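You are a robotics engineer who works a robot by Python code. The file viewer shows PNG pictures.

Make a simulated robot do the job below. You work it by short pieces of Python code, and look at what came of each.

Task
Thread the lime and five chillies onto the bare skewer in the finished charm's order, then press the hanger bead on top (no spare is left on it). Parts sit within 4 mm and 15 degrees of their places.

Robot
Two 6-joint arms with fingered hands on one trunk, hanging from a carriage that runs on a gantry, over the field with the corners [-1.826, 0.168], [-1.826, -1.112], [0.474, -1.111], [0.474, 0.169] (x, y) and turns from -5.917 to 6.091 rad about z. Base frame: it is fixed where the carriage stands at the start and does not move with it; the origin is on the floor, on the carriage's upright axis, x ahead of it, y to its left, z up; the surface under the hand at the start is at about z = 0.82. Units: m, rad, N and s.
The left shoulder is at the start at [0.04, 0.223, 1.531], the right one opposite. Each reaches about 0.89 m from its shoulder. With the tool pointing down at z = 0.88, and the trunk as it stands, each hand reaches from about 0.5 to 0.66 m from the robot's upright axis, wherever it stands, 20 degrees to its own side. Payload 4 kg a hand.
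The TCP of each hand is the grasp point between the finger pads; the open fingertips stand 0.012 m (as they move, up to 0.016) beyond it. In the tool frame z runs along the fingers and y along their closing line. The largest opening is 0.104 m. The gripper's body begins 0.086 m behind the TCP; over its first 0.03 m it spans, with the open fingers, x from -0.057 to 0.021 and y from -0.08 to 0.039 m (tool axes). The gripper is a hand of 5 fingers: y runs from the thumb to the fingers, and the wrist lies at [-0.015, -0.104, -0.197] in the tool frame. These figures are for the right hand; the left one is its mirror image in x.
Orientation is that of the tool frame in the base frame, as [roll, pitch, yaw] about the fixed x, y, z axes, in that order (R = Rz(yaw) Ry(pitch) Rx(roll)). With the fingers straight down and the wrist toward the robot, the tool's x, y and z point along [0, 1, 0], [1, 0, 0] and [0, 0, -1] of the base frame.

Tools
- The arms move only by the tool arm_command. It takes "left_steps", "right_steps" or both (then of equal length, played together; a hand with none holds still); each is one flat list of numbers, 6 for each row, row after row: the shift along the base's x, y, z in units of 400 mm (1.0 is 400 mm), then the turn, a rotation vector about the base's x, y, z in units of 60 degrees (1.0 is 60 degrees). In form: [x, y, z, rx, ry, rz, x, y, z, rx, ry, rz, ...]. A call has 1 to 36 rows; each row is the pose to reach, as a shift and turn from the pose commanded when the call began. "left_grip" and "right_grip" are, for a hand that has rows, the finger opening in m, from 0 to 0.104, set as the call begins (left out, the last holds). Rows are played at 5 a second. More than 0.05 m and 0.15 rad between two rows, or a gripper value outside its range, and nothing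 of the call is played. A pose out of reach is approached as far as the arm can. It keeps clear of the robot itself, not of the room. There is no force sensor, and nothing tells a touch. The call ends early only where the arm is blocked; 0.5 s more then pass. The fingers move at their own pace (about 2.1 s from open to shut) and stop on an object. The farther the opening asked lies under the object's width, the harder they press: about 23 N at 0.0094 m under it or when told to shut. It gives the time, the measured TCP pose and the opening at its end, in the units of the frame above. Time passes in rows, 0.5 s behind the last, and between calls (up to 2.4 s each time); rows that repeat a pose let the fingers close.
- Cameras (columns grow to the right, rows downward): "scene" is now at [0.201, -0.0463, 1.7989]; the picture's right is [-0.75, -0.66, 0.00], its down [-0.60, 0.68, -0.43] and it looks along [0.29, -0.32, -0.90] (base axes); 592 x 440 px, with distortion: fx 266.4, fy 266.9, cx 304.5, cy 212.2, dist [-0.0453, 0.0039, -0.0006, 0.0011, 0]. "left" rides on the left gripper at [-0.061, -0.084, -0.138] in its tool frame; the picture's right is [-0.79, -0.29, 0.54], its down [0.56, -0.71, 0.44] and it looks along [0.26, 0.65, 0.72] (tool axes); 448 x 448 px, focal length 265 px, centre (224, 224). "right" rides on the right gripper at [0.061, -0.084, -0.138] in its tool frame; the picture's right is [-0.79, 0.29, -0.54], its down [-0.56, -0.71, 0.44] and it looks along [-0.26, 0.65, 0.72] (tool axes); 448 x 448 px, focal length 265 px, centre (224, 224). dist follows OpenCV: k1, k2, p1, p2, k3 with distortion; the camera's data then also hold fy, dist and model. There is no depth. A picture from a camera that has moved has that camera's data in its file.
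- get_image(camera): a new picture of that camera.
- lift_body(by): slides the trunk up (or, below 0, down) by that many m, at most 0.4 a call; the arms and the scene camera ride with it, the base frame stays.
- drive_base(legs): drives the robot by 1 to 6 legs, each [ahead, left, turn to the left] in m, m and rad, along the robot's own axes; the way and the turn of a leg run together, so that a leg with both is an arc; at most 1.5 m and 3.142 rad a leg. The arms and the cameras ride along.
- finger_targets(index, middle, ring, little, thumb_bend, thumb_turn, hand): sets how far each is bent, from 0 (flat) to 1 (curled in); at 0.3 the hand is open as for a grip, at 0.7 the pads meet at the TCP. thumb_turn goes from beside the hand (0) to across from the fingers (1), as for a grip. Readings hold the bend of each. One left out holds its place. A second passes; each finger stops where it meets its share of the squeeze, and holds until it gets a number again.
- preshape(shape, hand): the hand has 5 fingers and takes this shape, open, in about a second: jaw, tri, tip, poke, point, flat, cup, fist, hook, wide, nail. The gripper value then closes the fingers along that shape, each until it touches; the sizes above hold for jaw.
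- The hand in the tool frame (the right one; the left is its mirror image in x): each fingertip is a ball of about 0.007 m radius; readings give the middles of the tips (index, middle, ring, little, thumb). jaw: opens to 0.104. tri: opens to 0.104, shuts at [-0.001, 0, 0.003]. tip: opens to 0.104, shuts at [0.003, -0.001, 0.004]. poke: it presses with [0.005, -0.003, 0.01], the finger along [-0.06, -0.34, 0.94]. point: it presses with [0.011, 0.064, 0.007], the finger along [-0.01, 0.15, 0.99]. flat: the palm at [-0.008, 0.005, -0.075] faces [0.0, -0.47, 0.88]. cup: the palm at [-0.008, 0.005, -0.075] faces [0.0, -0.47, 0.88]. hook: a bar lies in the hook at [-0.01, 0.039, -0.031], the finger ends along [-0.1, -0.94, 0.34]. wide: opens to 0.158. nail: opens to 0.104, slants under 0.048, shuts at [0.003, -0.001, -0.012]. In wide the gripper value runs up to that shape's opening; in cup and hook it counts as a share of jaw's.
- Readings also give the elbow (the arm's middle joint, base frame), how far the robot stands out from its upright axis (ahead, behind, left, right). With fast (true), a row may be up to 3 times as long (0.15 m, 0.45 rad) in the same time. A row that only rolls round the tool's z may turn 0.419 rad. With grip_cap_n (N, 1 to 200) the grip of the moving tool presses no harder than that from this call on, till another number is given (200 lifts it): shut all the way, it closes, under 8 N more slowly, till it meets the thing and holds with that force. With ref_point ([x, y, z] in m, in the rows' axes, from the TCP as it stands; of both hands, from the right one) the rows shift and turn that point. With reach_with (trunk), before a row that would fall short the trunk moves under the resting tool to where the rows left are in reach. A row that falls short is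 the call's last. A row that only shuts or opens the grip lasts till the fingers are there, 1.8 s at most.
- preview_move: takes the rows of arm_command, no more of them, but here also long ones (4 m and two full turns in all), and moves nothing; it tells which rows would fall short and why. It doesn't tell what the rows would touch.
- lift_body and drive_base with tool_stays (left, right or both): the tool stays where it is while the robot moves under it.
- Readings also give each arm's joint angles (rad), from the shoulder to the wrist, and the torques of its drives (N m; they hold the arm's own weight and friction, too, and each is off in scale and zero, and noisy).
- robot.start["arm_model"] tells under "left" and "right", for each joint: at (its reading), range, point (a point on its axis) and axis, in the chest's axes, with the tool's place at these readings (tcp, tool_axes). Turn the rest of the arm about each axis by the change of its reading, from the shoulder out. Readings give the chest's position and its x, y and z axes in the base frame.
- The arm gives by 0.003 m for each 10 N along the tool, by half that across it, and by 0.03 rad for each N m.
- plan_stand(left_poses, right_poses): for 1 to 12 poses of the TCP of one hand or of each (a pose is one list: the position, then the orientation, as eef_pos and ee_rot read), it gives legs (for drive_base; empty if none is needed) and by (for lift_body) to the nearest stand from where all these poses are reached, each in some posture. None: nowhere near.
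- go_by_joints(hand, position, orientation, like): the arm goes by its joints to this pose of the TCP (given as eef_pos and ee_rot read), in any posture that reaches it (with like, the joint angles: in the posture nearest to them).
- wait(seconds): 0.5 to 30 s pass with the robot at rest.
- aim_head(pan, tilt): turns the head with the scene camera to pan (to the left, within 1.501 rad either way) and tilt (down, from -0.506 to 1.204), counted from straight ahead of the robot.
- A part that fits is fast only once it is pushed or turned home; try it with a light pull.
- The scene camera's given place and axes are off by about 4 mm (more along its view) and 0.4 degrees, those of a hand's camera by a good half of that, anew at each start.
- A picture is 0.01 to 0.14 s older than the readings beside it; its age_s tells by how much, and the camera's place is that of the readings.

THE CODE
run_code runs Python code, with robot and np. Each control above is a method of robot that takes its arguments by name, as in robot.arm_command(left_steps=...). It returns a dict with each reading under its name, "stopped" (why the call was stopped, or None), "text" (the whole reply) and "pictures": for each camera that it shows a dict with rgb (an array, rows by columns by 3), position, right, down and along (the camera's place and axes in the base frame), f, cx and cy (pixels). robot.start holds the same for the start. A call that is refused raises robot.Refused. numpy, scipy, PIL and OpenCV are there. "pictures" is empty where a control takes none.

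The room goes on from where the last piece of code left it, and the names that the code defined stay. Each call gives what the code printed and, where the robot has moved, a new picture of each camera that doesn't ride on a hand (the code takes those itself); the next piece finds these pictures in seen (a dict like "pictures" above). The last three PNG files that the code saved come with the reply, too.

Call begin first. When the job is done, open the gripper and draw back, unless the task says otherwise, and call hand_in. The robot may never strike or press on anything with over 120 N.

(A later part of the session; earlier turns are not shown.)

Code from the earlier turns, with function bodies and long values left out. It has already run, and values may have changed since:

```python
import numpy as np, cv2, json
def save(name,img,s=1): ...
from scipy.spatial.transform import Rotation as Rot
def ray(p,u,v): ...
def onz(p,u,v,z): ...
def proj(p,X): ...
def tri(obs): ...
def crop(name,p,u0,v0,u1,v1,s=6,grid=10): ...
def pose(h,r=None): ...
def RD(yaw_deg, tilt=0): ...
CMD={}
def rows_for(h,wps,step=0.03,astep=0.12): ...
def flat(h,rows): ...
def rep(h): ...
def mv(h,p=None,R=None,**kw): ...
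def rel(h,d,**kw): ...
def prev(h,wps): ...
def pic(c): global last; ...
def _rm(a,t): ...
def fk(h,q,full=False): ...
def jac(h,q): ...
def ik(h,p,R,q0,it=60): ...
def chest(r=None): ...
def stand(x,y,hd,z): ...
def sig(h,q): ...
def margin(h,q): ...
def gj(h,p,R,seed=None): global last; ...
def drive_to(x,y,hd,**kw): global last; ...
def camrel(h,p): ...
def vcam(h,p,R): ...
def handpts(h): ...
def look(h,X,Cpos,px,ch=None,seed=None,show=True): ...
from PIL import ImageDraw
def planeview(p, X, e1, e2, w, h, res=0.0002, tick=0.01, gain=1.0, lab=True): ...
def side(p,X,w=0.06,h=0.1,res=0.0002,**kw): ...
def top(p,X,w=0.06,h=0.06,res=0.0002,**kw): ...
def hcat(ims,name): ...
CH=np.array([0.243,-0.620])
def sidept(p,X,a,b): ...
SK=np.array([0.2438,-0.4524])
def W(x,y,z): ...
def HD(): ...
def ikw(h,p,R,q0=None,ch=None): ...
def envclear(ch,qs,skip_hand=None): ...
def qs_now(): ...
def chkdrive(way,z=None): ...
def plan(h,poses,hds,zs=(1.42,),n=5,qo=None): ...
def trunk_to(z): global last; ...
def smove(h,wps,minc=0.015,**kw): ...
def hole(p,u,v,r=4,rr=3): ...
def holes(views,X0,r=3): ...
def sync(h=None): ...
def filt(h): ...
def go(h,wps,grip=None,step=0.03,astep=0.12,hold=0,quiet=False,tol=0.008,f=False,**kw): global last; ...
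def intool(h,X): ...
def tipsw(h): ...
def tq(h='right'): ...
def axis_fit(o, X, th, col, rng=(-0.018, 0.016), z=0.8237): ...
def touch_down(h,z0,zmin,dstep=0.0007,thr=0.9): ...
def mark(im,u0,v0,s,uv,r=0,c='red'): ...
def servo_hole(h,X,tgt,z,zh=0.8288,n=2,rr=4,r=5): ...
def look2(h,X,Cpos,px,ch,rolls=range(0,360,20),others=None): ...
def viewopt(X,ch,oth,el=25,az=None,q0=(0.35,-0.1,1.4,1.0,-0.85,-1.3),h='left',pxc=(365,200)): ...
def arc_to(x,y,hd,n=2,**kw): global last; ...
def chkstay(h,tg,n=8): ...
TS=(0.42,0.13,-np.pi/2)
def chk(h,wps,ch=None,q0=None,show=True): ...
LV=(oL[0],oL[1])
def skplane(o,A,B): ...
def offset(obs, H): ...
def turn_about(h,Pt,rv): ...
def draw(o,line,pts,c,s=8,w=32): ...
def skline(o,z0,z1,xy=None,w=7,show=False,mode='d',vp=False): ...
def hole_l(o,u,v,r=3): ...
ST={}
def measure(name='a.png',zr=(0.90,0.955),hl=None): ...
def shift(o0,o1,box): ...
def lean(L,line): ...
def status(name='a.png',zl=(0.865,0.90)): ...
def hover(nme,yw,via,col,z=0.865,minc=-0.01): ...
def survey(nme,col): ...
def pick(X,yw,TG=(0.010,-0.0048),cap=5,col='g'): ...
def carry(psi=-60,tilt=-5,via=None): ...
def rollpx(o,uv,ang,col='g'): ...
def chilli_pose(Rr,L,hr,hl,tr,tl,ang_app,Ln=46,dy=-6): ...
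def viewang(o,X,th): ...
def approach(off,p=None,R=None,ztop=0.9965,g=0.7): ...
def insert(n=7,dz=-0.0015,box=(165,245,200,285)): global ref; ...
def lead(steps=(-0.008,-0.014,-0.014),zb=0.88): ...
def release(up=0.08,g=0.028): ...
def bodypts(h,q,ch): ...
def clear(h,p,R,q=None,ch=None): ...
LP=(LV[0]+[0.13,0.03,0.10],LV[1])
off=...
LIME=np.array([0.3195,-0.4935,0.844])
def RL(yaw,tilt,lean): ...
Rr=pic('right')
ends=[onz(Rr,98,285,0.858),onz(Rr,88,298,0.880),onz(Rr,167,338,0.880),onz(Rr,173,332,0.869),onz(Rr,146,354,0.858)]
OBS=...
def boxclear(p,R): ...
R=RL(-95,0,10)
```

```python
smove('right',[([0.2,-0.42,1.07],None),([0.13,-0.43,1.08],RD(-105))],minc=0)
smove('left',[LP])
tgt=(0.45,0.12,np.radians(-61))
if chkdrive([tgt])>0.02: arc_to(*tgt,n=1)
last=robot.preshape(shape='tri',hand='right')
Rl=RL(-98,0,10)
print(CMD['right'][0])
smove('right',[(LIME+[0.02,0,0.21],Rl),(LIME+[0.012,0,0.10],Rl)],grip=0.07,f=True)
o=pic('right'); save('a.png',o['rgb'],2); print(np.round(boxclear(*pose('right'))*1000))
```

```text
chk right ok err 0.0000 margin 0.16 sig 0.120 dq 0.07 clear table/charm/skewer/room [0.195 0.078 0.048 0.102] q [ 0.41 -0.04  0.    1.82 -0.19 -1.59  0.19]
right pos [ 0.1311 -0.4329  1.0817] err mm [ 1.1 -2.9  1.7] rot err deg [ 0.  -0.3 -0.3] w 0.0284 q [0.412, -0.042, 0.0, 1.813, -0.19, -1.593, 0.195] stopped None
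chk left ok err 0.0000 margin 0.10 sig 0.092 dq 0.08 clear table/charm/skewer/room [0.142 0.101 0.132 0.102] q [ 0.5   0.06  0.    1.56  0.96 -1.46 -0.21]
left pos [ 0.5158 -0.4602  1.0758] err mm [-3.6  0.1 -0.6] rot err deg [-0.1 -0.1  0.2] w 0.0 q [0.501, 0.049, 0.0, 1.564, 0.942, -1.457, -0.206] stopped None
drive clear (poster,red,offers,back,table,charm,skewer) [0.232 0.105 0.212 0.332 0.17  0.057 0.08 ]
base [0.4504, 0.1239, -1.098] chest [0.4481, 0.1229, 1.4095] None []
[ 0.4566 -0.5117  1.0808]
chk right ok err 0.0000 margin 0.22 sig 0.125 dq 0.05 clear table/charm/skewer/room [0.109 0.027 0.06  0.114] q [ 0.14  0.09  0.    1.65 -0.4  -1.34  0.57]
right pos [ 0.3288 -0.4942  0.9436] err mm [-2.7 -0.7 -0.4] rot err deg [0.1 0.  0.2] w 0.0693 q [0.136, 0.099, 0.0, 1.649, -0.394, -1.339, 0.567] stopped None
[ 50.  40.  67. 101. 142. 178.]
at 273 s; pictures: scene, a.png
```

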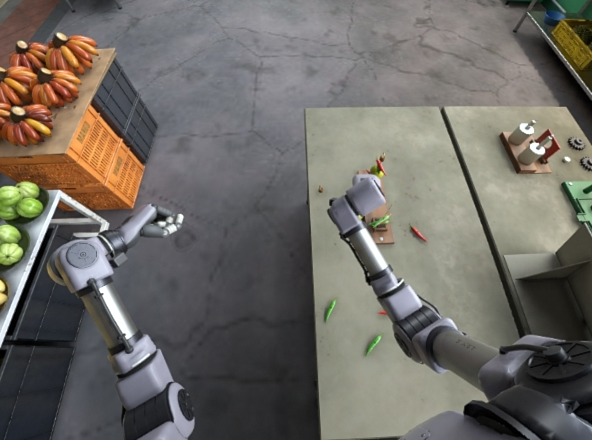

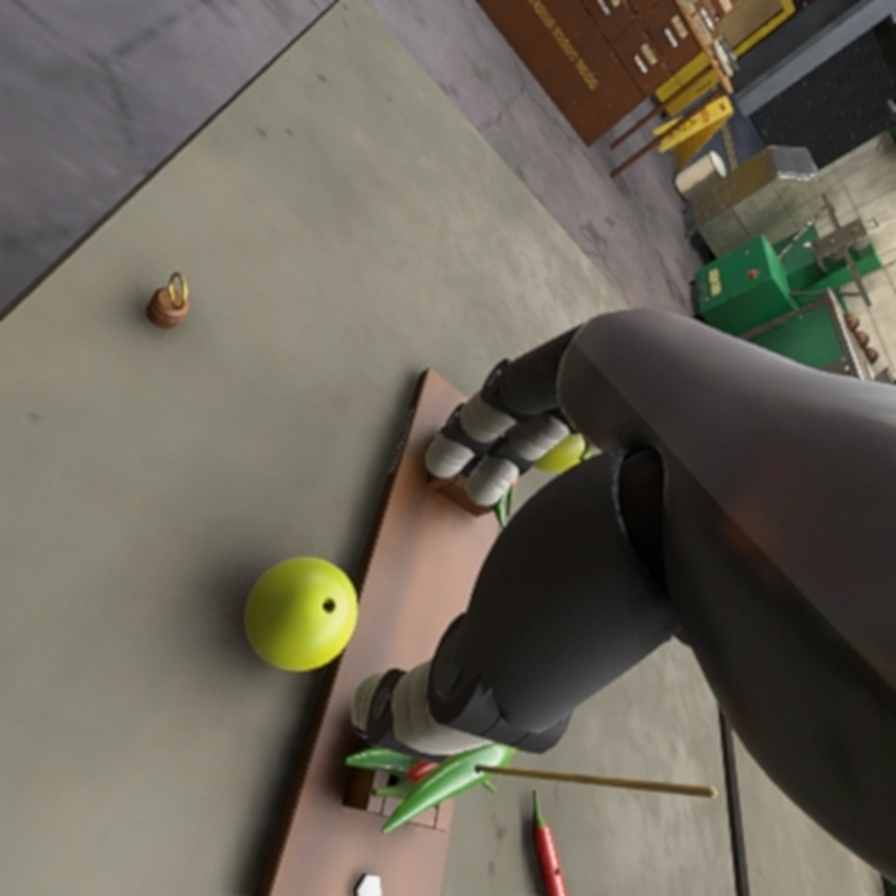

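```python
def sphere_fit(o,X,rad=0.024,skip=(),show=False):
    im=o['rgb'].astype(np.float32); s=(np.minimum(im[...,1],im[...,0]*1.3)-im[...,2])/(im[...,1]+15)-0.6*np.clip(im[...,0]-im[...,1],0,None)/(im[...,1]+15)*3
    c=np.array(o['position']); d=np.array(X)-c; D=np.linalg.norm(d); d/=D; al=np.arcsin(rad/D)
    for it,wd in enumerate((0.3,0.12)):
        e1=np.cross(d,[0,0,1.]); e1/=np.linalg.norm(e1); e2=np.cross(e1,d); pts=[]
        for ph in np.arange(0,360,4):
            if any(a<=ph<=b for a,b in skip): continue
            t=al*np.linspace(1-wd,1+wd,61); dirs=np.cos(t)[:,None]*d+np.sin(t)[:,None]*(np.cos(np.radians(ph))*e1+np.sin(np.radians(ph))*e2)
            uv=proj(o,c+dirs).astype(np.float32)
            v=cv2.remap(s,uv[None,:,0].copy(),uv[None,:,1].copy(),cv2.INTER_LINEAR)[0]
            if v[:8].mean()<0.4 or v[:8].mean()-v[-8:].mean()<0.25: continue
            if it==0: k=np.argmax(v<(v[:8].mean()+v[-8:].mean())/2)
            else:
                col=cv2.remap(im,uv[None,:,0].copy(),uv[None,:,1].copy(),cv2.INTER_LINEAR)[0]; g=np.linalg.norm(np.gradient(cv2.GaussianBlur(col,(1,0),sigmaX=0.1,sigmaY=2),axis=0),axis=1)
                w_=np.clip(g-0.5*g.max(),0,None); k=int(round((w_*np.arange(61)).sum()/w_.sum()))
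            pts.append(dirs[k])
        pts=np.array(pts); g=np.ones(len(pts),bool)
        for _ in range(8):
            m=np.linalg.lstsq(pts[g],np.ones(g.sum()),rcond=None)[0]; d=m/np.linalg.norm(m); al=np.arccos(1/np.linalg.norm(m))
            r=(np.arccos(pts@d)-al)*265; g=np.abs(r)<max(0.35,1.8*np.std(r[g]))
    Xc=c+d*rad/np.sin(al); uv=proj(o,Xc)[0]
    if show: print('   sphere',Xc,'px',np.round(uv,1),'n',g.sum(),'rms',np.std(r[g]).round(2))
    return uv,Xc,proj(o,c+pts[g])
uv,Xc,pp=sphere_fit(o,LIME,show=True); hv=hole(o,164.5,302.5,rr=4); print(onz(o,*uv,0.842),onz(o,*hv,0.8657))
ims=[]
Xc=onz(o,*uv,0.842); TGL=np.array([-0.001,-0.003,0.0])
for dz in (0.045,0.015):
    G=Xc-Rl.apply(TGL); G[2]=0.8445+dz
    smove('right',[(G+[0.08*dz,0,0],Rl)],f=True,step=0.015,hold=1,minc=0.005)
    o=pic('right'); uv,X1,pp=sphere_fit(o,Xc,show=True); Xc=onz(o,*uv,0.842); print(Xc,intool('right',Xc),np.round(boxclear(*pose('right'))*1000))
    im=crop(None,o,120,200,300,400,4)
    for q_ in pp: mark(im,120,200,4,q_)
    ims.append(im)
hcat(ims,'a.png')
```

```text
sphere [ 0.3219 -0.4915  0.8454] px [150.8 305.8] n 83 rms 0.2
[ 0.3203 -0.4926  0.842 ] [ 0.3206 -0.4922  0.8657]
chk right ok err 0.0000 margin 0.30 sig 0.131 dq 0.06 clear table/charm/skewer/room [0.055 0.02  0.03  0.114] q [ 0.12  0.1   0.    1.49 -0.42 -1.18  0.64]
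right pos [ 0.3273 -0.4948  0.889 ] err mm [ 2.8  0.9 -0.5] rot err deg [0.2 0.1 0.2] w 0.0693 q [0.117, 0.094, 0.0, 1.494, -0.422, -1.18, 0.641] stopped None
   sphere [ 0.3222 -0.4911  0.8436] px [182.8 296.4] n 73 rms 0.21
[ 0.3213 -0.4917  0.842 ] [ 0.002  -0.0021  0.0474] [ 42.  39.  33.  69. 104. 161.]
chk right ok err 0.0000 margin 0.30 sig 0.124 dq 0.05 clear table/charm/skewer/room [0.025 0.02  0.029 0.114] q [ 0.12  0.1   0.    1.39 -0.44 -1.09  0.69]
right pos [ 0.3252 -0.4928  0.8597] err mm [2.1 2.  0.2] rot err deg [ 0.1 -0.  -0.4] w 0.0693 q [0.119, 0.093, 0.0, 1.386, -0.449, -1.087, 0.7] stopped None
   sphere [ 0.3216 -0.4912  0.8425] px [206.3 289.6] n 65 rms 0.45
[ 0.3213 -0.4914  0.842 ] [-0.0009 -0.0008  0.0181] [ 40.  36.  22.  58.  87. 154.]
at 275 s; pictures: scene, a.png
```

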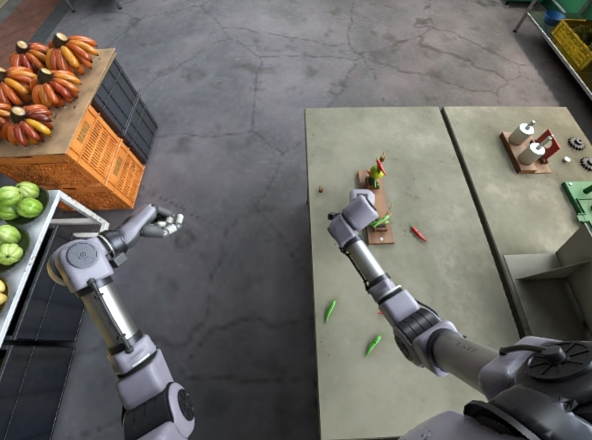

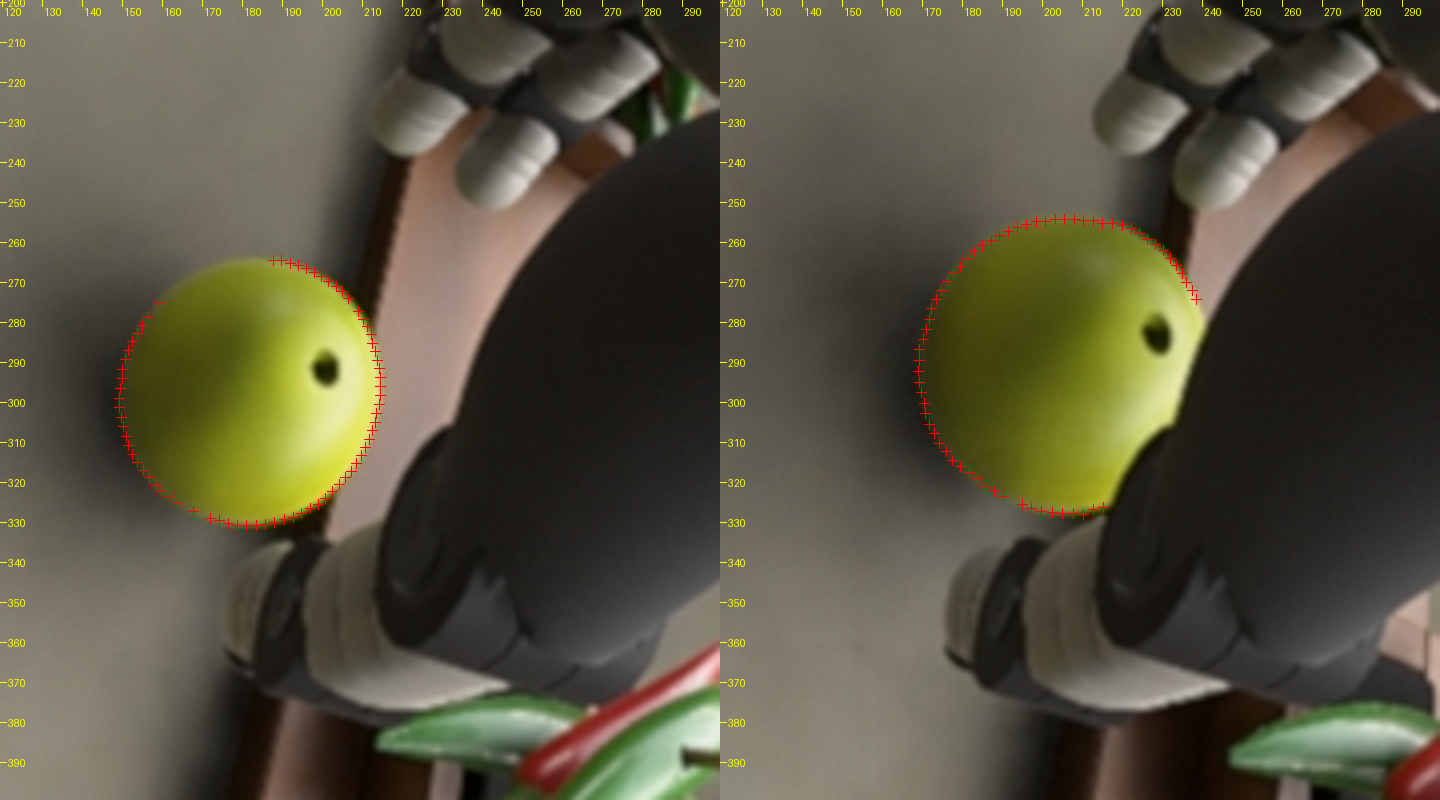

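```python
d=Rl.apply([-0.005,0.002,0]); d[2]=-0.0155
rel('right',d,step=0.006,hold=1)
pa=pic('right'); uv,X1,pp=sphere_fit(pa,Xc,show=True); print(intool('right',onz(pa,*uv,0.842)),tq())
mv('right',grip=0.03,grip_cap_n=8,hold=10); print(np.array(last['right_fingertips'])[[0,1,4]].ravel())
pb=pic('right')
rel('right',[0.003,0,0.025],step=0.006,hold=2); print(np.array(last['right_fingertips'])[[0,1,4]].ravel(),tq())
pc=pic('right')
hcat([crop(None,o,150,210,280,370,5) for o in (pa,pb,pc)],'a.png')
```

```text
right pos [ 0.3188 -0.4954  0.8442] err mm [0.4 0.2 0.1] rot err deg [ 0.2 -0.  -0.3] w 0.0693 q [0.122, 0.103, 0.0, 1.333, -0.449, -1.042, 0.721] stopped None
   sphere [ 0.3204 -0.4918  0.8407] px [211.7 285.2] n 41 rms 0.13
[ 0.0022 -0.0046  0.0019] [10.38  3.61  7.64 -1.26  0.6   0.17]
right pos [ 0.3189 -0.4952  0.8441] err mm [0.5 0.4 0. ] rot err deg [ 0.1 -0.  -0.3] w 0.0395 q [0.122, 0.103, 0.0, 1.333, -0.449, -1.04, 0.721] stopped None
[ 0.0074  0.0271  0.0043 -0.0096  0.0249  0.0043 -0.0012 -0.0281  0.0031]
right pos [ 0.3188 -0.4976  0.8696] err mm [-2.6 -2.   0.5] rot err deg [ 0.1 -0.  -0.3] w 0.0395 q [0.119, 0.105, 0.0, 1.422, -0.428, -1.119, 0.681] stopped None
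[ 0.0074  0.0271  0.0043 -0.0096  0.0249  0.0043 -0.0012 -0.0281  0.0031] [11.08  3.92  7.52 -1.34  0.53  0.14]
at 280 s; pictures: scene, a.png
```

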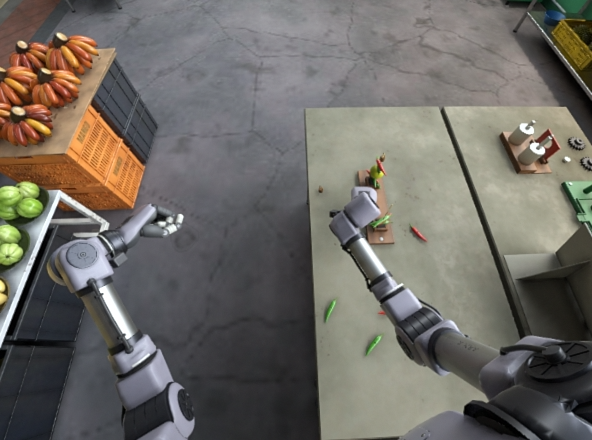

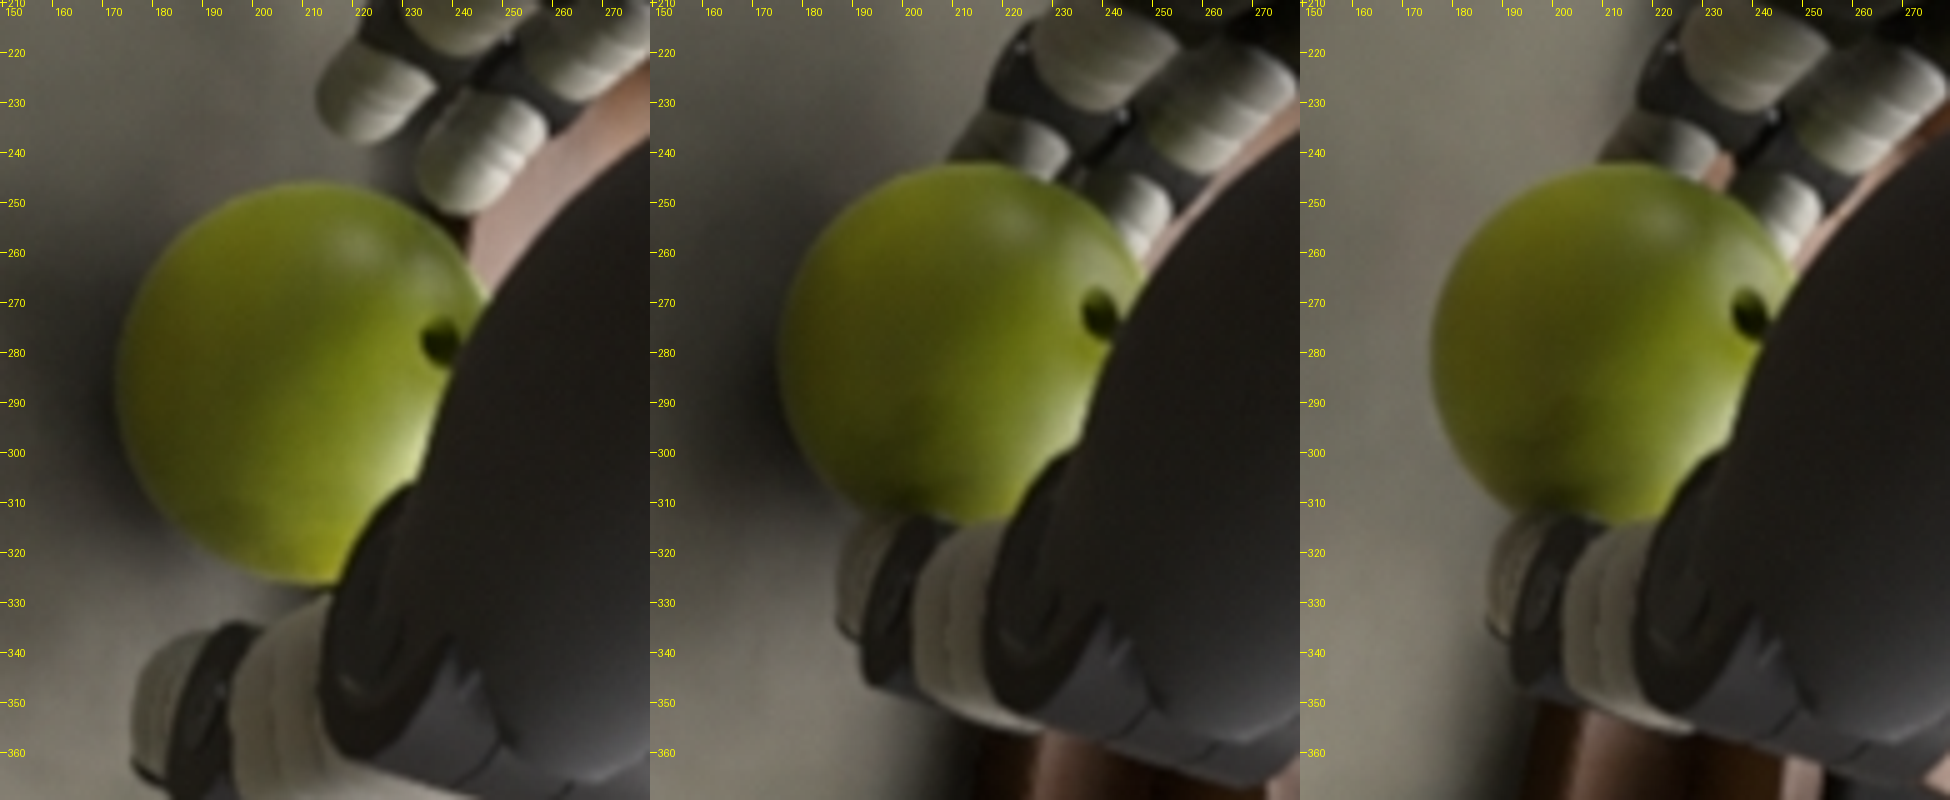

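```python
smove('right',[(CMD['right'][0]+[0.012,0,0.06],None),([0.36,-0.49,1.07],RL(-85,0,10))],step=0.02,astep=0.08,minc=0.005)
if chkdrive([TS])>0.02:
    arc_to(*TS,n=1); print(CMD['right'][0],last['right_width'])
    smove('left',[(LV[0]+[0.08,0,0.04],LV[1]),LV])
    R2=RL(-60,0,10)
    smove('right',[([0.2,-0.41,1.06],R2),([SK[0],SK[1],1.04],R2),([SK[0],SK[1],1.028],R2)],step=0.02,astep=0.08,minc=0,hold=2)
    Rr=pic('right'); L=pic('left')
    hcat([crop(None,Rr,120,210,280,370,5),crop(None,L,320,90,448,250,5)],'a.png')
```

```text
chk right ok err 0.0000 margin 0.29 sig 0.116 dq 0.05 clear table/charm/skewer/room [0.049 0.02  0.03  0.114] q [ 0.27  0.08  0.    1.94 -0.29 -1.65  0.22]
right pos [ 0.3629 -0.4901  1.0729] err mm [ 2.9 -0.1  2.9] rot err deg [-0.2 -0.1 -0.4] w 0.0395 q [0.274, 0.066, 0.0, 1.941, -0.305, -1.644, 0.223] stopped None
drive clear (poster,red,offers,back,table,charm,skewer) [0.146 0.105 0.214 0.271 0.169 0.053 0.073]
base [0.4157, 0.1284, -1.576] chest [0.417, 0.1282, 1.4094] None []
[ 0.0581 -0.3751  1.069 ] 0.0388
chk left ok err 0.0000 margin 0.07 sig 0.088 dq 0.06 clear table/charm/skewer/room [0.131 0.085 0.121 0.107] q [ 0.58 -0.21  0.    1.1   0.77 -1.16 -0.46]
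left pos [ 0.3885 -0.488   0.9738] err mm [-0.9  2.3 -2.6] rot err deg [0.1 0.  0.1] w 0.0 q [0.578, -0.206, 0.0, 1.091, 0.77, -1.154, -0.468] stopped None
chk right BAD err 0.0000 margin 0.01 sig 0.113 dq 0.07 clear table/charm/skewer/room [0.193 0.08  0.054 0.107] q [ 0.38 -0.24  0.    1.7  -0.04 -1.45 -0.58]
NOT MOVED
at 287 s; pictures: scene, a.png
```

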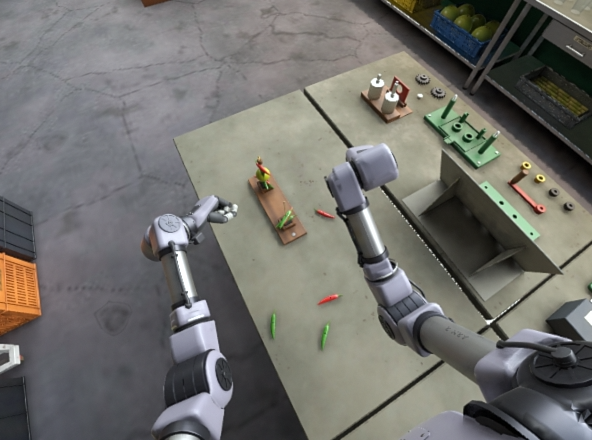

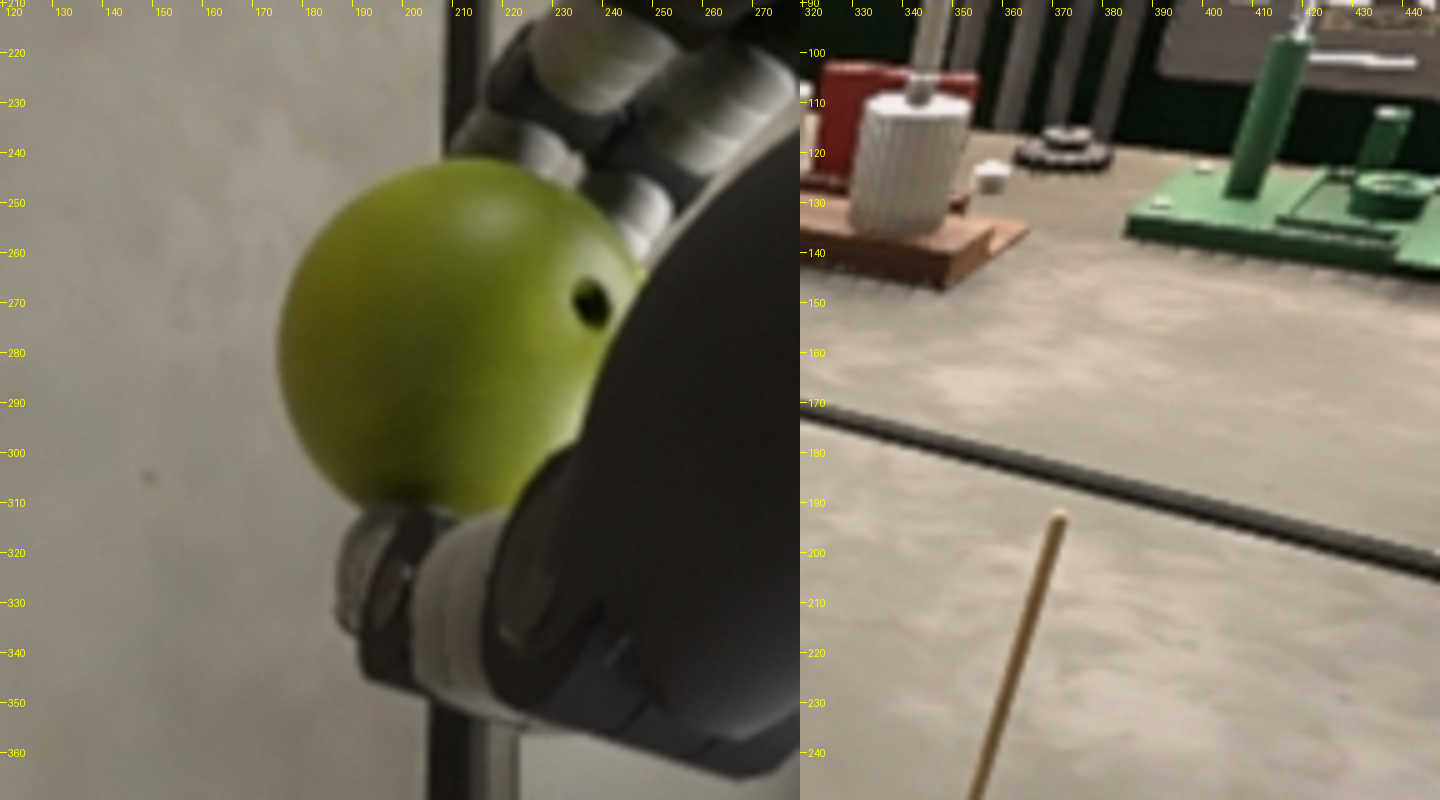

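```python
R2=RL(-44,0,10)
chk('right',[([0.18,-0.41,1.06],R2),([SK[0],SK[1],1.04],R2),([SK[0],SK[1],0.92],R2)])
smove('right',[([0.18,-0.41,1.06],R2),([SK[0],SK[1],1.04],R2),([SK[0],SK[1],1.026],R2)],step=0.02,astep=0.08,minc=0,hold=2)
Rr=pic('right'); L=pic('left')
hcat([crop(None,Rr,120,210,280,370,5),crop(None,L,320,90,448,250,5)],'a.png')
```

```text
chk right ok err 0.0000 margin 0.10 sig 0.107 dq 0.06 clear table/charm/skewer/room [0.085 0.033 0.002 0.107] q [ 0.34 -0.12  0.    1.46  0.24 -1.24 -0.87]
chk right ok err 0.0000 margin 0.10 sig 0.107 dq 0.06 clear table/charm/skewer/room [0.191 0.081 0.051 0.107] q [ 0.41 -0.15  0.    1.69  0.2  -1.53 -0.79]
right pos [ 0.2448 -0.4513  1.0293] err mm [1.  1.1 3.3] rot err deg [ 0.1 -0.1  0. ] w 0.0386 q [0.412, -0.145, 0.0, 1.702, 0.206, -1.543, -0.791] stopped None
at 291 s; pictures: scene, a.png
```

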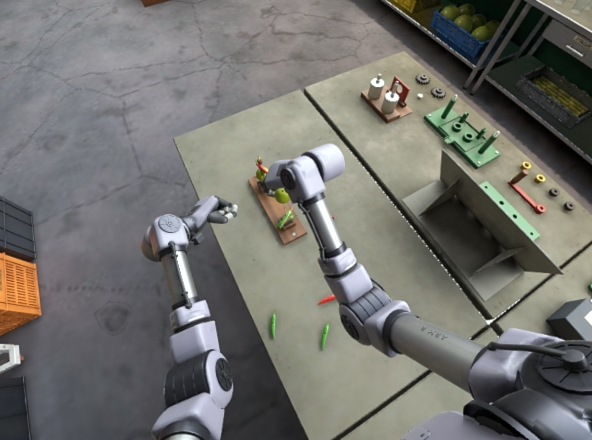

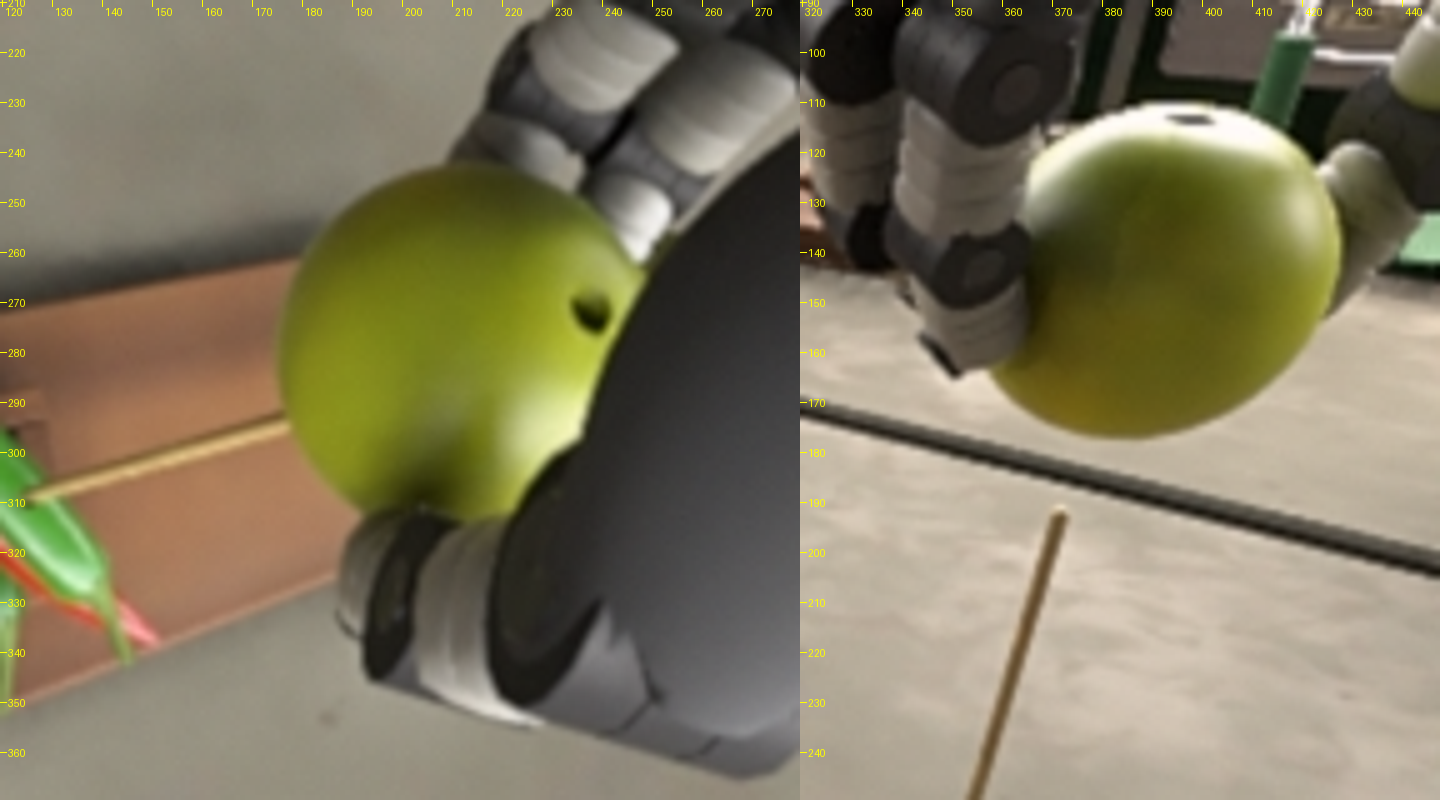

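```python
def blob(o,u,v,ru,rv,frac=0.72):
    g=o['rgb'].astype(np.float32)[...,1]; K=6; u0,v0=int(round(u))-ru,int(round(v))-rv
    w=cv2.resize(g[v0:v0+2*rv+1,u0:u0+2*ru+1],None,fx=K,fy=K,interpolation=cv2.INTER_CUBIC)
    bg=cv2.morphologyEx(np.pad(w,40,mode='edge'),cv2.MORPH_CLOSE,cv2.getStructuringElement(cv2.MORPH_ELLIPSE,(K*11+1,K*11+1)))[40:-40,40:-40]
    m=(w<frac*bg).astype(np.uint8); n,lab,st,cen=cv2.connectedComponentsWithStats(m)
    k=1+np.argmin([np.hypot(*(c-[K*(ru+.5),K*(rv+.5)]))+(1000 if s[4]<60 else 0) for c,s in zip(cen[1:],st[1:])])
    return float(u0+(cen[k][0]+.5)/K-.5),float(v0+(cen[k][1]+.5)/K-.5)
def sphere2(o,X,rad=0.024,skip=()):
    im=o['rgb'].astype(np.float32); c=np.array(o['position']); d=np.array(X)-c; D=np.linalg.norm(d); d/=D; al=np.arcsin(rad/D)
    for wd in (0.14,0.08):
        e1=np.cross(d,[0,0,1.]); e1/=np.linalg.norm(e1); e2=np.cross(e1,d); pts=[]
        for ph in np.arange(0,360,3):
            if any(a<=ph<=b for a,b in skip): continue
            t=al*np.linspace(1-wd,1+wd,41); dirs=np.cos(t)[:,None]*d+np.sin(t)[:,None]*(np.cos(np.radians(ph))*e1+np.sin(np.radians(ph))*e2)
            uv=proj(o,c+dirs).astype(np.float32); col=cv2.remap(im,uv[None,:,0].copy(),uv[None,:,1].copy(),cv2.INTER_CUBIC)[0]
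            a,b=col[:5].mean(0),col[-5:].mean(0)
            if (a[1]-a[2])/(a[1]+15)<0.3 and a[1]<190: continue
            if np.linalg.norm(a-b)<35: continue
            g=np.linalg.norm(np.gradient(col,axis=0),axis=1); w_=np.clip(g-0.5*g.max(),0,None); k=(w_*np.arange(41)).sum()/w_.sum()
            tk=np.interp(k,np.arange(41),t); pts.append(np.cos(tk)*d+np.sin(tk)*(np.cos(np.radians(ph))*e1+np.sin(np.radians(ph))*e2))
        pts=np.array(pts); g=np.abs(np.arccos(pts@d)-al)*265<3
        for _ in range(8):
            m=np.linalg.lstsq(pts[g],np.ones(g.sum()),rcond=None)[0]; d=m/np.linalg.norm(m); al=np.arccos(1/np.linalg.norm(m))
            r=(np.arccos(pts@d)-al)*265; g=np.abs(r)<max(0.35,1.8*np.std(r[g]))
    Xc=c+d*rad/np.sin(al); return proj(o,Xc)[0],Xc,proj(o,c+pts[g]),np.std(r[g])
def measure_lime(name='a.png'):
    Rr=pic('right'); L=pic('left'); p,R=pose('right')
    lr=skline(Rr,*ST['zr'],mode='gr',vp=True); ll=skline(L,0.915,0.97)
    cr,Xr,pr,e1=sphere2(Rr,p+R.apply(ST['Cr'])); cl,Xl_,pl,e2=sphere2(L,p+R.apply(ST['Cl']))
    ST['Cr']=intool('right',Xr); ST['Cl']=intool('right',Xl_)
    hr=blob(Rr,*ST['hr'],6,7); hl=blob(L,*proj(L,Xl_+[0,0,0.0238])[0],9,4)
    Cc,_=tri([(Rr,*cr),(L,*cl)]); oc=offset([(Rr,lr,cr),(L,ll,cl)],Cc); ot=offset([(Rr,lr,hr),(L,ll,hl)],Cc+[0,0,0.024])
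    ST.update(hr=hr,C=Cc,Rr=Rr,L=L,ll=ll)
    print('cr',np.round(cr,1),'hr',np.round(hr,1),'C',Cc,'centre off',np.round(oc*1000,2),'top off',np.round(ot*1000,2),'bottom',np.round((2*oc-ot)*1000,2),'fit',len(pr),len(pl),round(e1,2),round(e2,2),'lean %.2f'%lean(L,ll),'tq',tq()[[2,4]])
    if name:
        a=draw(Rr,lr,[hr,cr],cr,7,55); b=draw(L,ll,[hl,cl],np.array(cl)+[0,10],7,55)
        for im_,pp,c_ in((a,pr,cr),(b,pl,np.array(cl)+[0,10])):
            dd=ImageDraw.Draw(im_)
            for q_ in pp: x_,y_=(q_-[int(c_[0])-55,int(c_[1])-55]+.5)*7; dd.point([x_,y_],fill='red'); dd.ellipse([x_-1,y_-1,x_+1,y_+1],fill='red')
        hcat([a,b],name)
    return oc,ot
X1=tri([(Rr,212,279),(L,390.5,144)])[0]; print(X1)
def on_ray(o,u,v,X): c,d=ray(o,u,v); return c+d*np.linalg.norm(X-c)
ST.update(Cr=intool('right',on_ray(Rr,212,279,X1)),Cl=intool('right',on_ray(L,390,144,X1)),hr=(237.5,271.5),zr=(0.905,0.96))
oc,ot=measure_lime(); oc,ot=measure_lime()
```

```text
[ 0.2441 -0.4475  1.0271]
cr [213.2 279.4] hr [237.9 272.3] C [ 0.2438 -0.4494  1.026 ] centre off [2.91 1.48] top off [2.63 1.82] bottom [3.19 1.13] fit 53 75 0.21 0.14 lean 0.04 tq [7.2  0.86]
cr [213.  279.3] hr [237.9 272.3] C [ 0.2439 -0.4493  1.0259] centre off [2.99 1.48] top off [2.62 1.83] bottom [3.37 1.13] fit 46 78 0.16 0.14 lean 0.05 tq [7.2  0.86]
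at 291 s; pictures: a.png
```

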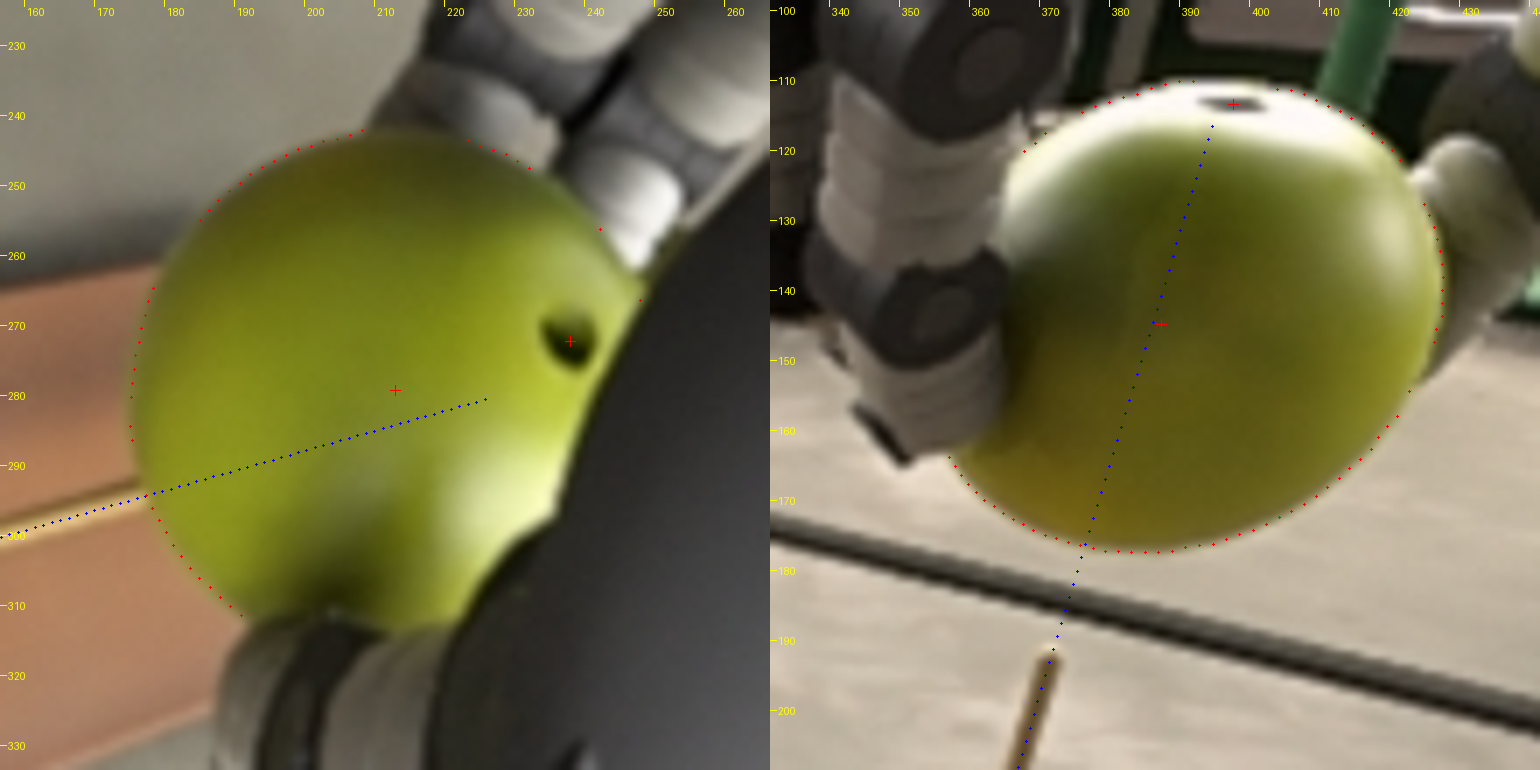

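```python
ST['zr']=(0.902,0.945)
off=oc+0.5*(oc-ot); rel('right',[-off[0],-off[1],-0.005],quiet=True,hold=2)
for i in range(9):
    oc,ot=measure_lime(); off=oc+0.5*(oc-ot); z=ST['C'][2]
    if z<1.0115 and np.linalg.norm(off)<0.0005: break
    rel('right',[-0.7*off[0],-0.7*off[1],-min(0.004,max(0,z-1.0105)*0.8)],quiet=True,hold=2)
```

```text
cr [213.2 279.4] hr [237.9 272.3] C [ 0.2405 -0.4504  1.02  ] centre off [-1.64  0.08] top off [-1.95  0.8 ] bottom [-1.32 -0.64] fit 45 69 0.18 0.16 lean 0.09 tq [7.68 0.72]
cr [213.2 279.3] hr [237.9 272.3] C [ 0.2426 -0.4511  1.0167] centre off [-0.48 -0.37] top off [-0.81  0.33] bottom [-0.14 -1.06] fit 47 54 0.17 0.16 lean 0.07 tq [7.39 0.86]
cr [213.3 279.3] hr [237.9 272.3] C [ 0.2414 -0.4504  1.012 ] centre off [0.39 0.55] top off [0.09 0.9 ] bottom [0.69 0.19] fit 41 73 0.17 0.14 lean 0.11 tq [7.31 0.78]
cr [213.1 279.3] hr [237.9 272.3] C [ 0.2426 -0.4511  1.0114] centre off [ 0.83 -0.78] top off [ 0.52 -0.61] bottom [ 1.14 -0.95] fit 46 71 0.17 0.16 lean 0.10 tq [7.68 0.77]
cr [213.2 279.3] hr [237.9 272.3] C [ 0.2417 -0.4499  1.0102] centre off [0.09 0.49] top off [-0.23  1.14] bottom [ 0.41 -0.16] fit 44 72 0.17 0.15 lean 0.09 tq [7.08 0.72]
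at 295 s; pictures: scene, a.png
```

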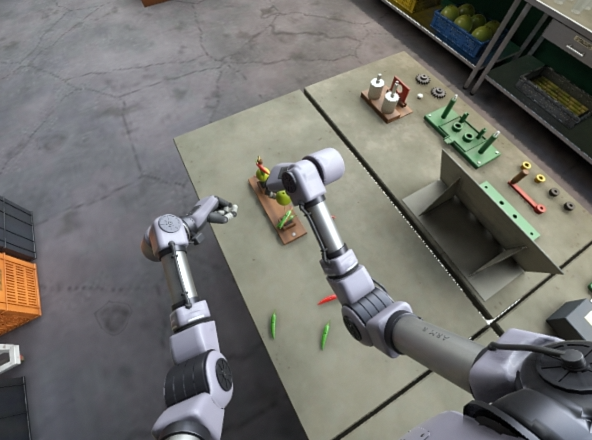

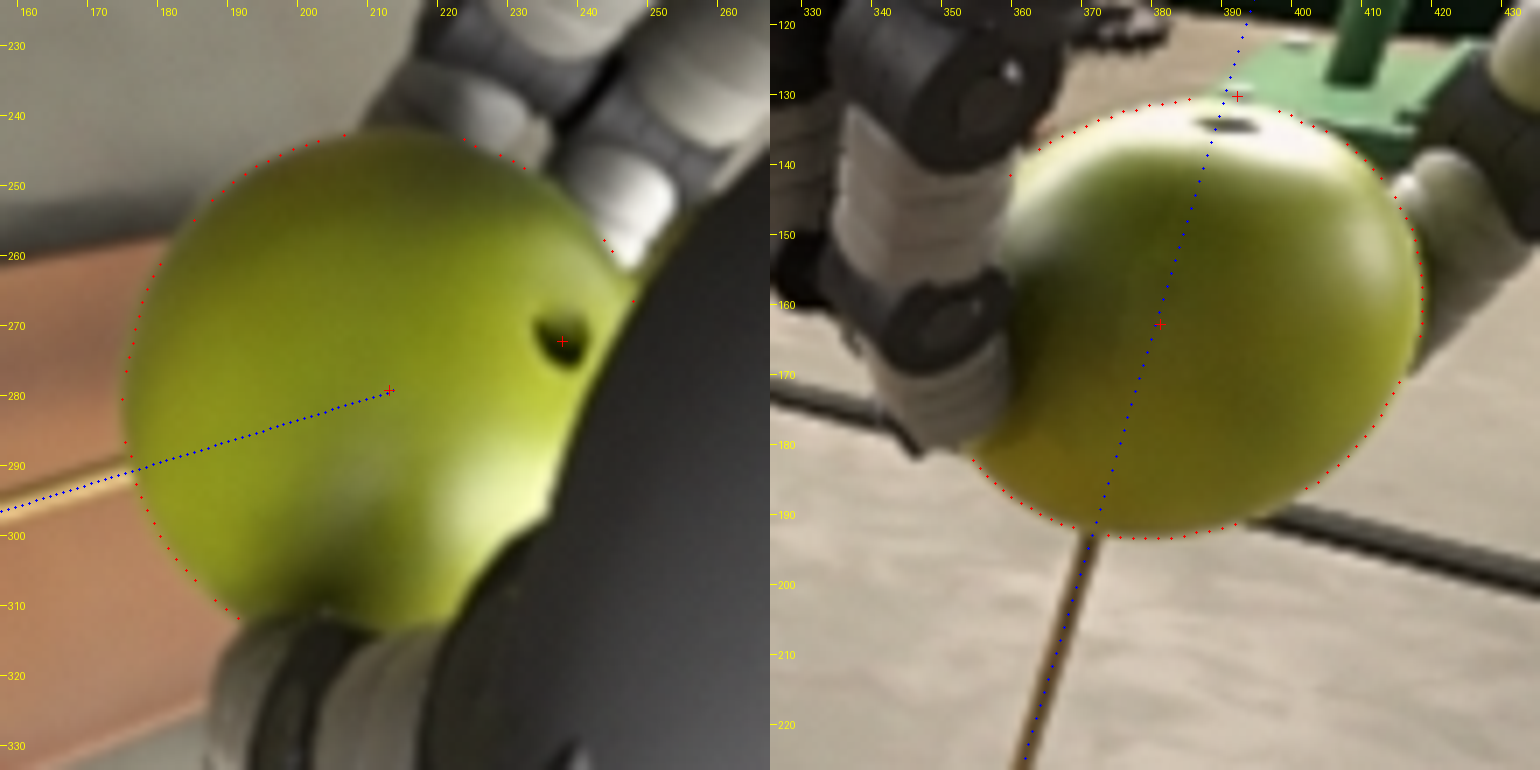

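```python
ST['zr']=(0.90,0.93)
def lime_status(ztop):
    Rr=pic('right'); L=pic('left'); p,R=pose('right')
    cr=sphere2(Rr,p+R.apply(ST['Cr']))[0]; hr=blob(Rr,*ST['hr'],6,7); ln=lean(L,skline(L,0.905,ztop))
    print('z %.4f'%p[2],'cr',np.round(cr,1),'hr',np.round(hr,1),'lean %.2f'%ln,'tq',tq()[[2,4]])
    hcat([crop(None,Rr,140,210,290,350,5),crop(None,L,310,130,448,300,5)],'a.png')
    return np.array(cr),np.array(hr),ln
c0,h0,_=lime_status(0.96)
for dz in (-0.0015,)*4+(-0.002,)*2+(-0.004,)*3:
    rel('right',[0,0,dz],quiet=True,hold=1); c1,h1,ln=lime_status(min(0.96,pose('right')[0][2]-0.036))
    if np.linalg.norm(c1-c0)>1 or np.linalg.norm(h1-h0)>1.5 or abs(ln)>0.9: print('STOP'); break
```

```text
z 1.0141 cr [213.2 279.4] hr [237.9 272.3] lean 0.07 tq [7.08 0.72]
z 1.0112 cr [213.  279.3] hr [237.9 272.3] lean 0.04 tq [7.41 0.84]
z 1.0104 cr [213.2 279.4] hr [237.9 272.3] lean 0.07 tq [7.41 0.9 ]
z 1.0092 cr [213.1 279.4] hr [238.  272.4] lean 0.01 tq [7.37 0.87]
z 1.0063 cr [213.1 279.3] hr [238.  272.2] lean 0.05 tq [7.4  0.88]
z 1.0056 cr [213.  279.4] hr [237.9 272.3] lean 0.01 tq [7.27 0.91]
z 1.0027 cr [213.3 279.5] hr [237.9 272.4] lean 0.02 tq [7.34 0.84]
z 0.9986 cr [213.1 279.3] hr [237.9 272.3] lean -0.01 tq [7.11 0.86]
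z 0.9937 cr [213.1 279.3] hr [237.9 272.3] lean 0.06 tq [7.32 0.8 ]
z 0.9905 cr [212.3 279.2] hr [236.1 270.7] lean 0.03 tq [7.83 0.75]
STOP
at 300 s; pictures: scene, a.png
```

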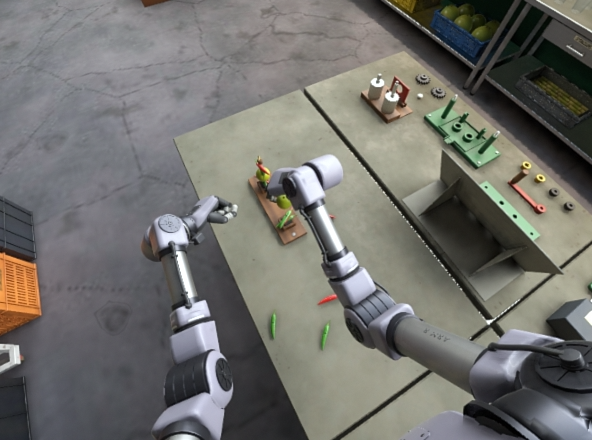

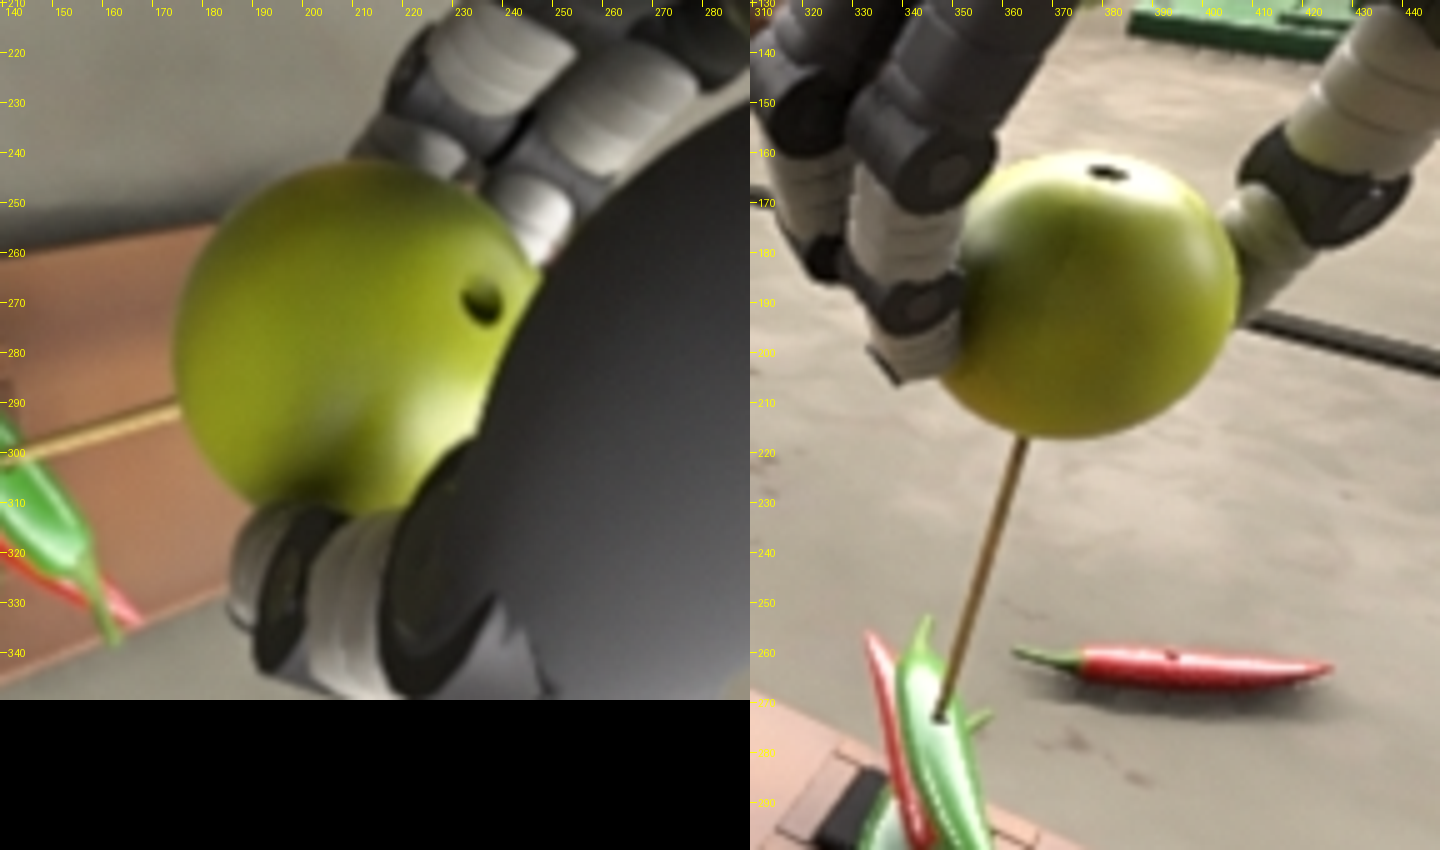

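```python
c0,h0=c1,h1; ST['hr']=tuple(h1)
for dz in (-0.004,)*3+(-0.006,)*4:
    rel('right',[0,0,dz],quiet=True,hold=1,step=0.004); c1,h1,ln=lime_status(max(0.917,pose('right')[0][2]-0.038))
    if np.linalg.norm(c1-c0)>1.5 or tq()[2]<6.3 or abs(ln)>1.2: print('STOP'); break
```

```text
z 0.9863 cr [213.2 279.4] hr [238. 272.] lean 0.04 tq [7.38 0.87]
z 0.9822 cr [213.1 279.3] hr [238. 272.] lean -0.02 tq [7.85 0.78]
z 0.9791 cr [213.2 279. ] hr [238. 272.] lean 0.07 tq [7.39 0.86]
z 0.9731 cr [213.4 278.7] hr [238.5 271.5] lean 0.05 tq [7.5  0.85]
z 0.9677 cr [213.  278.8] hr [237.8 272.2] lean -0.01 tq [7.69 0.77]
z 0.9607 cr [212.5 278.9] hr [237.5 271. ] lean 0.17 tq [7.83 0.9 ]
z 0.9539 cr [212.9 278.9] hr [237.6 270.7] lean -0.71 tq [7.76 0.82]
at 306 s; pictures: scene, a.png
```

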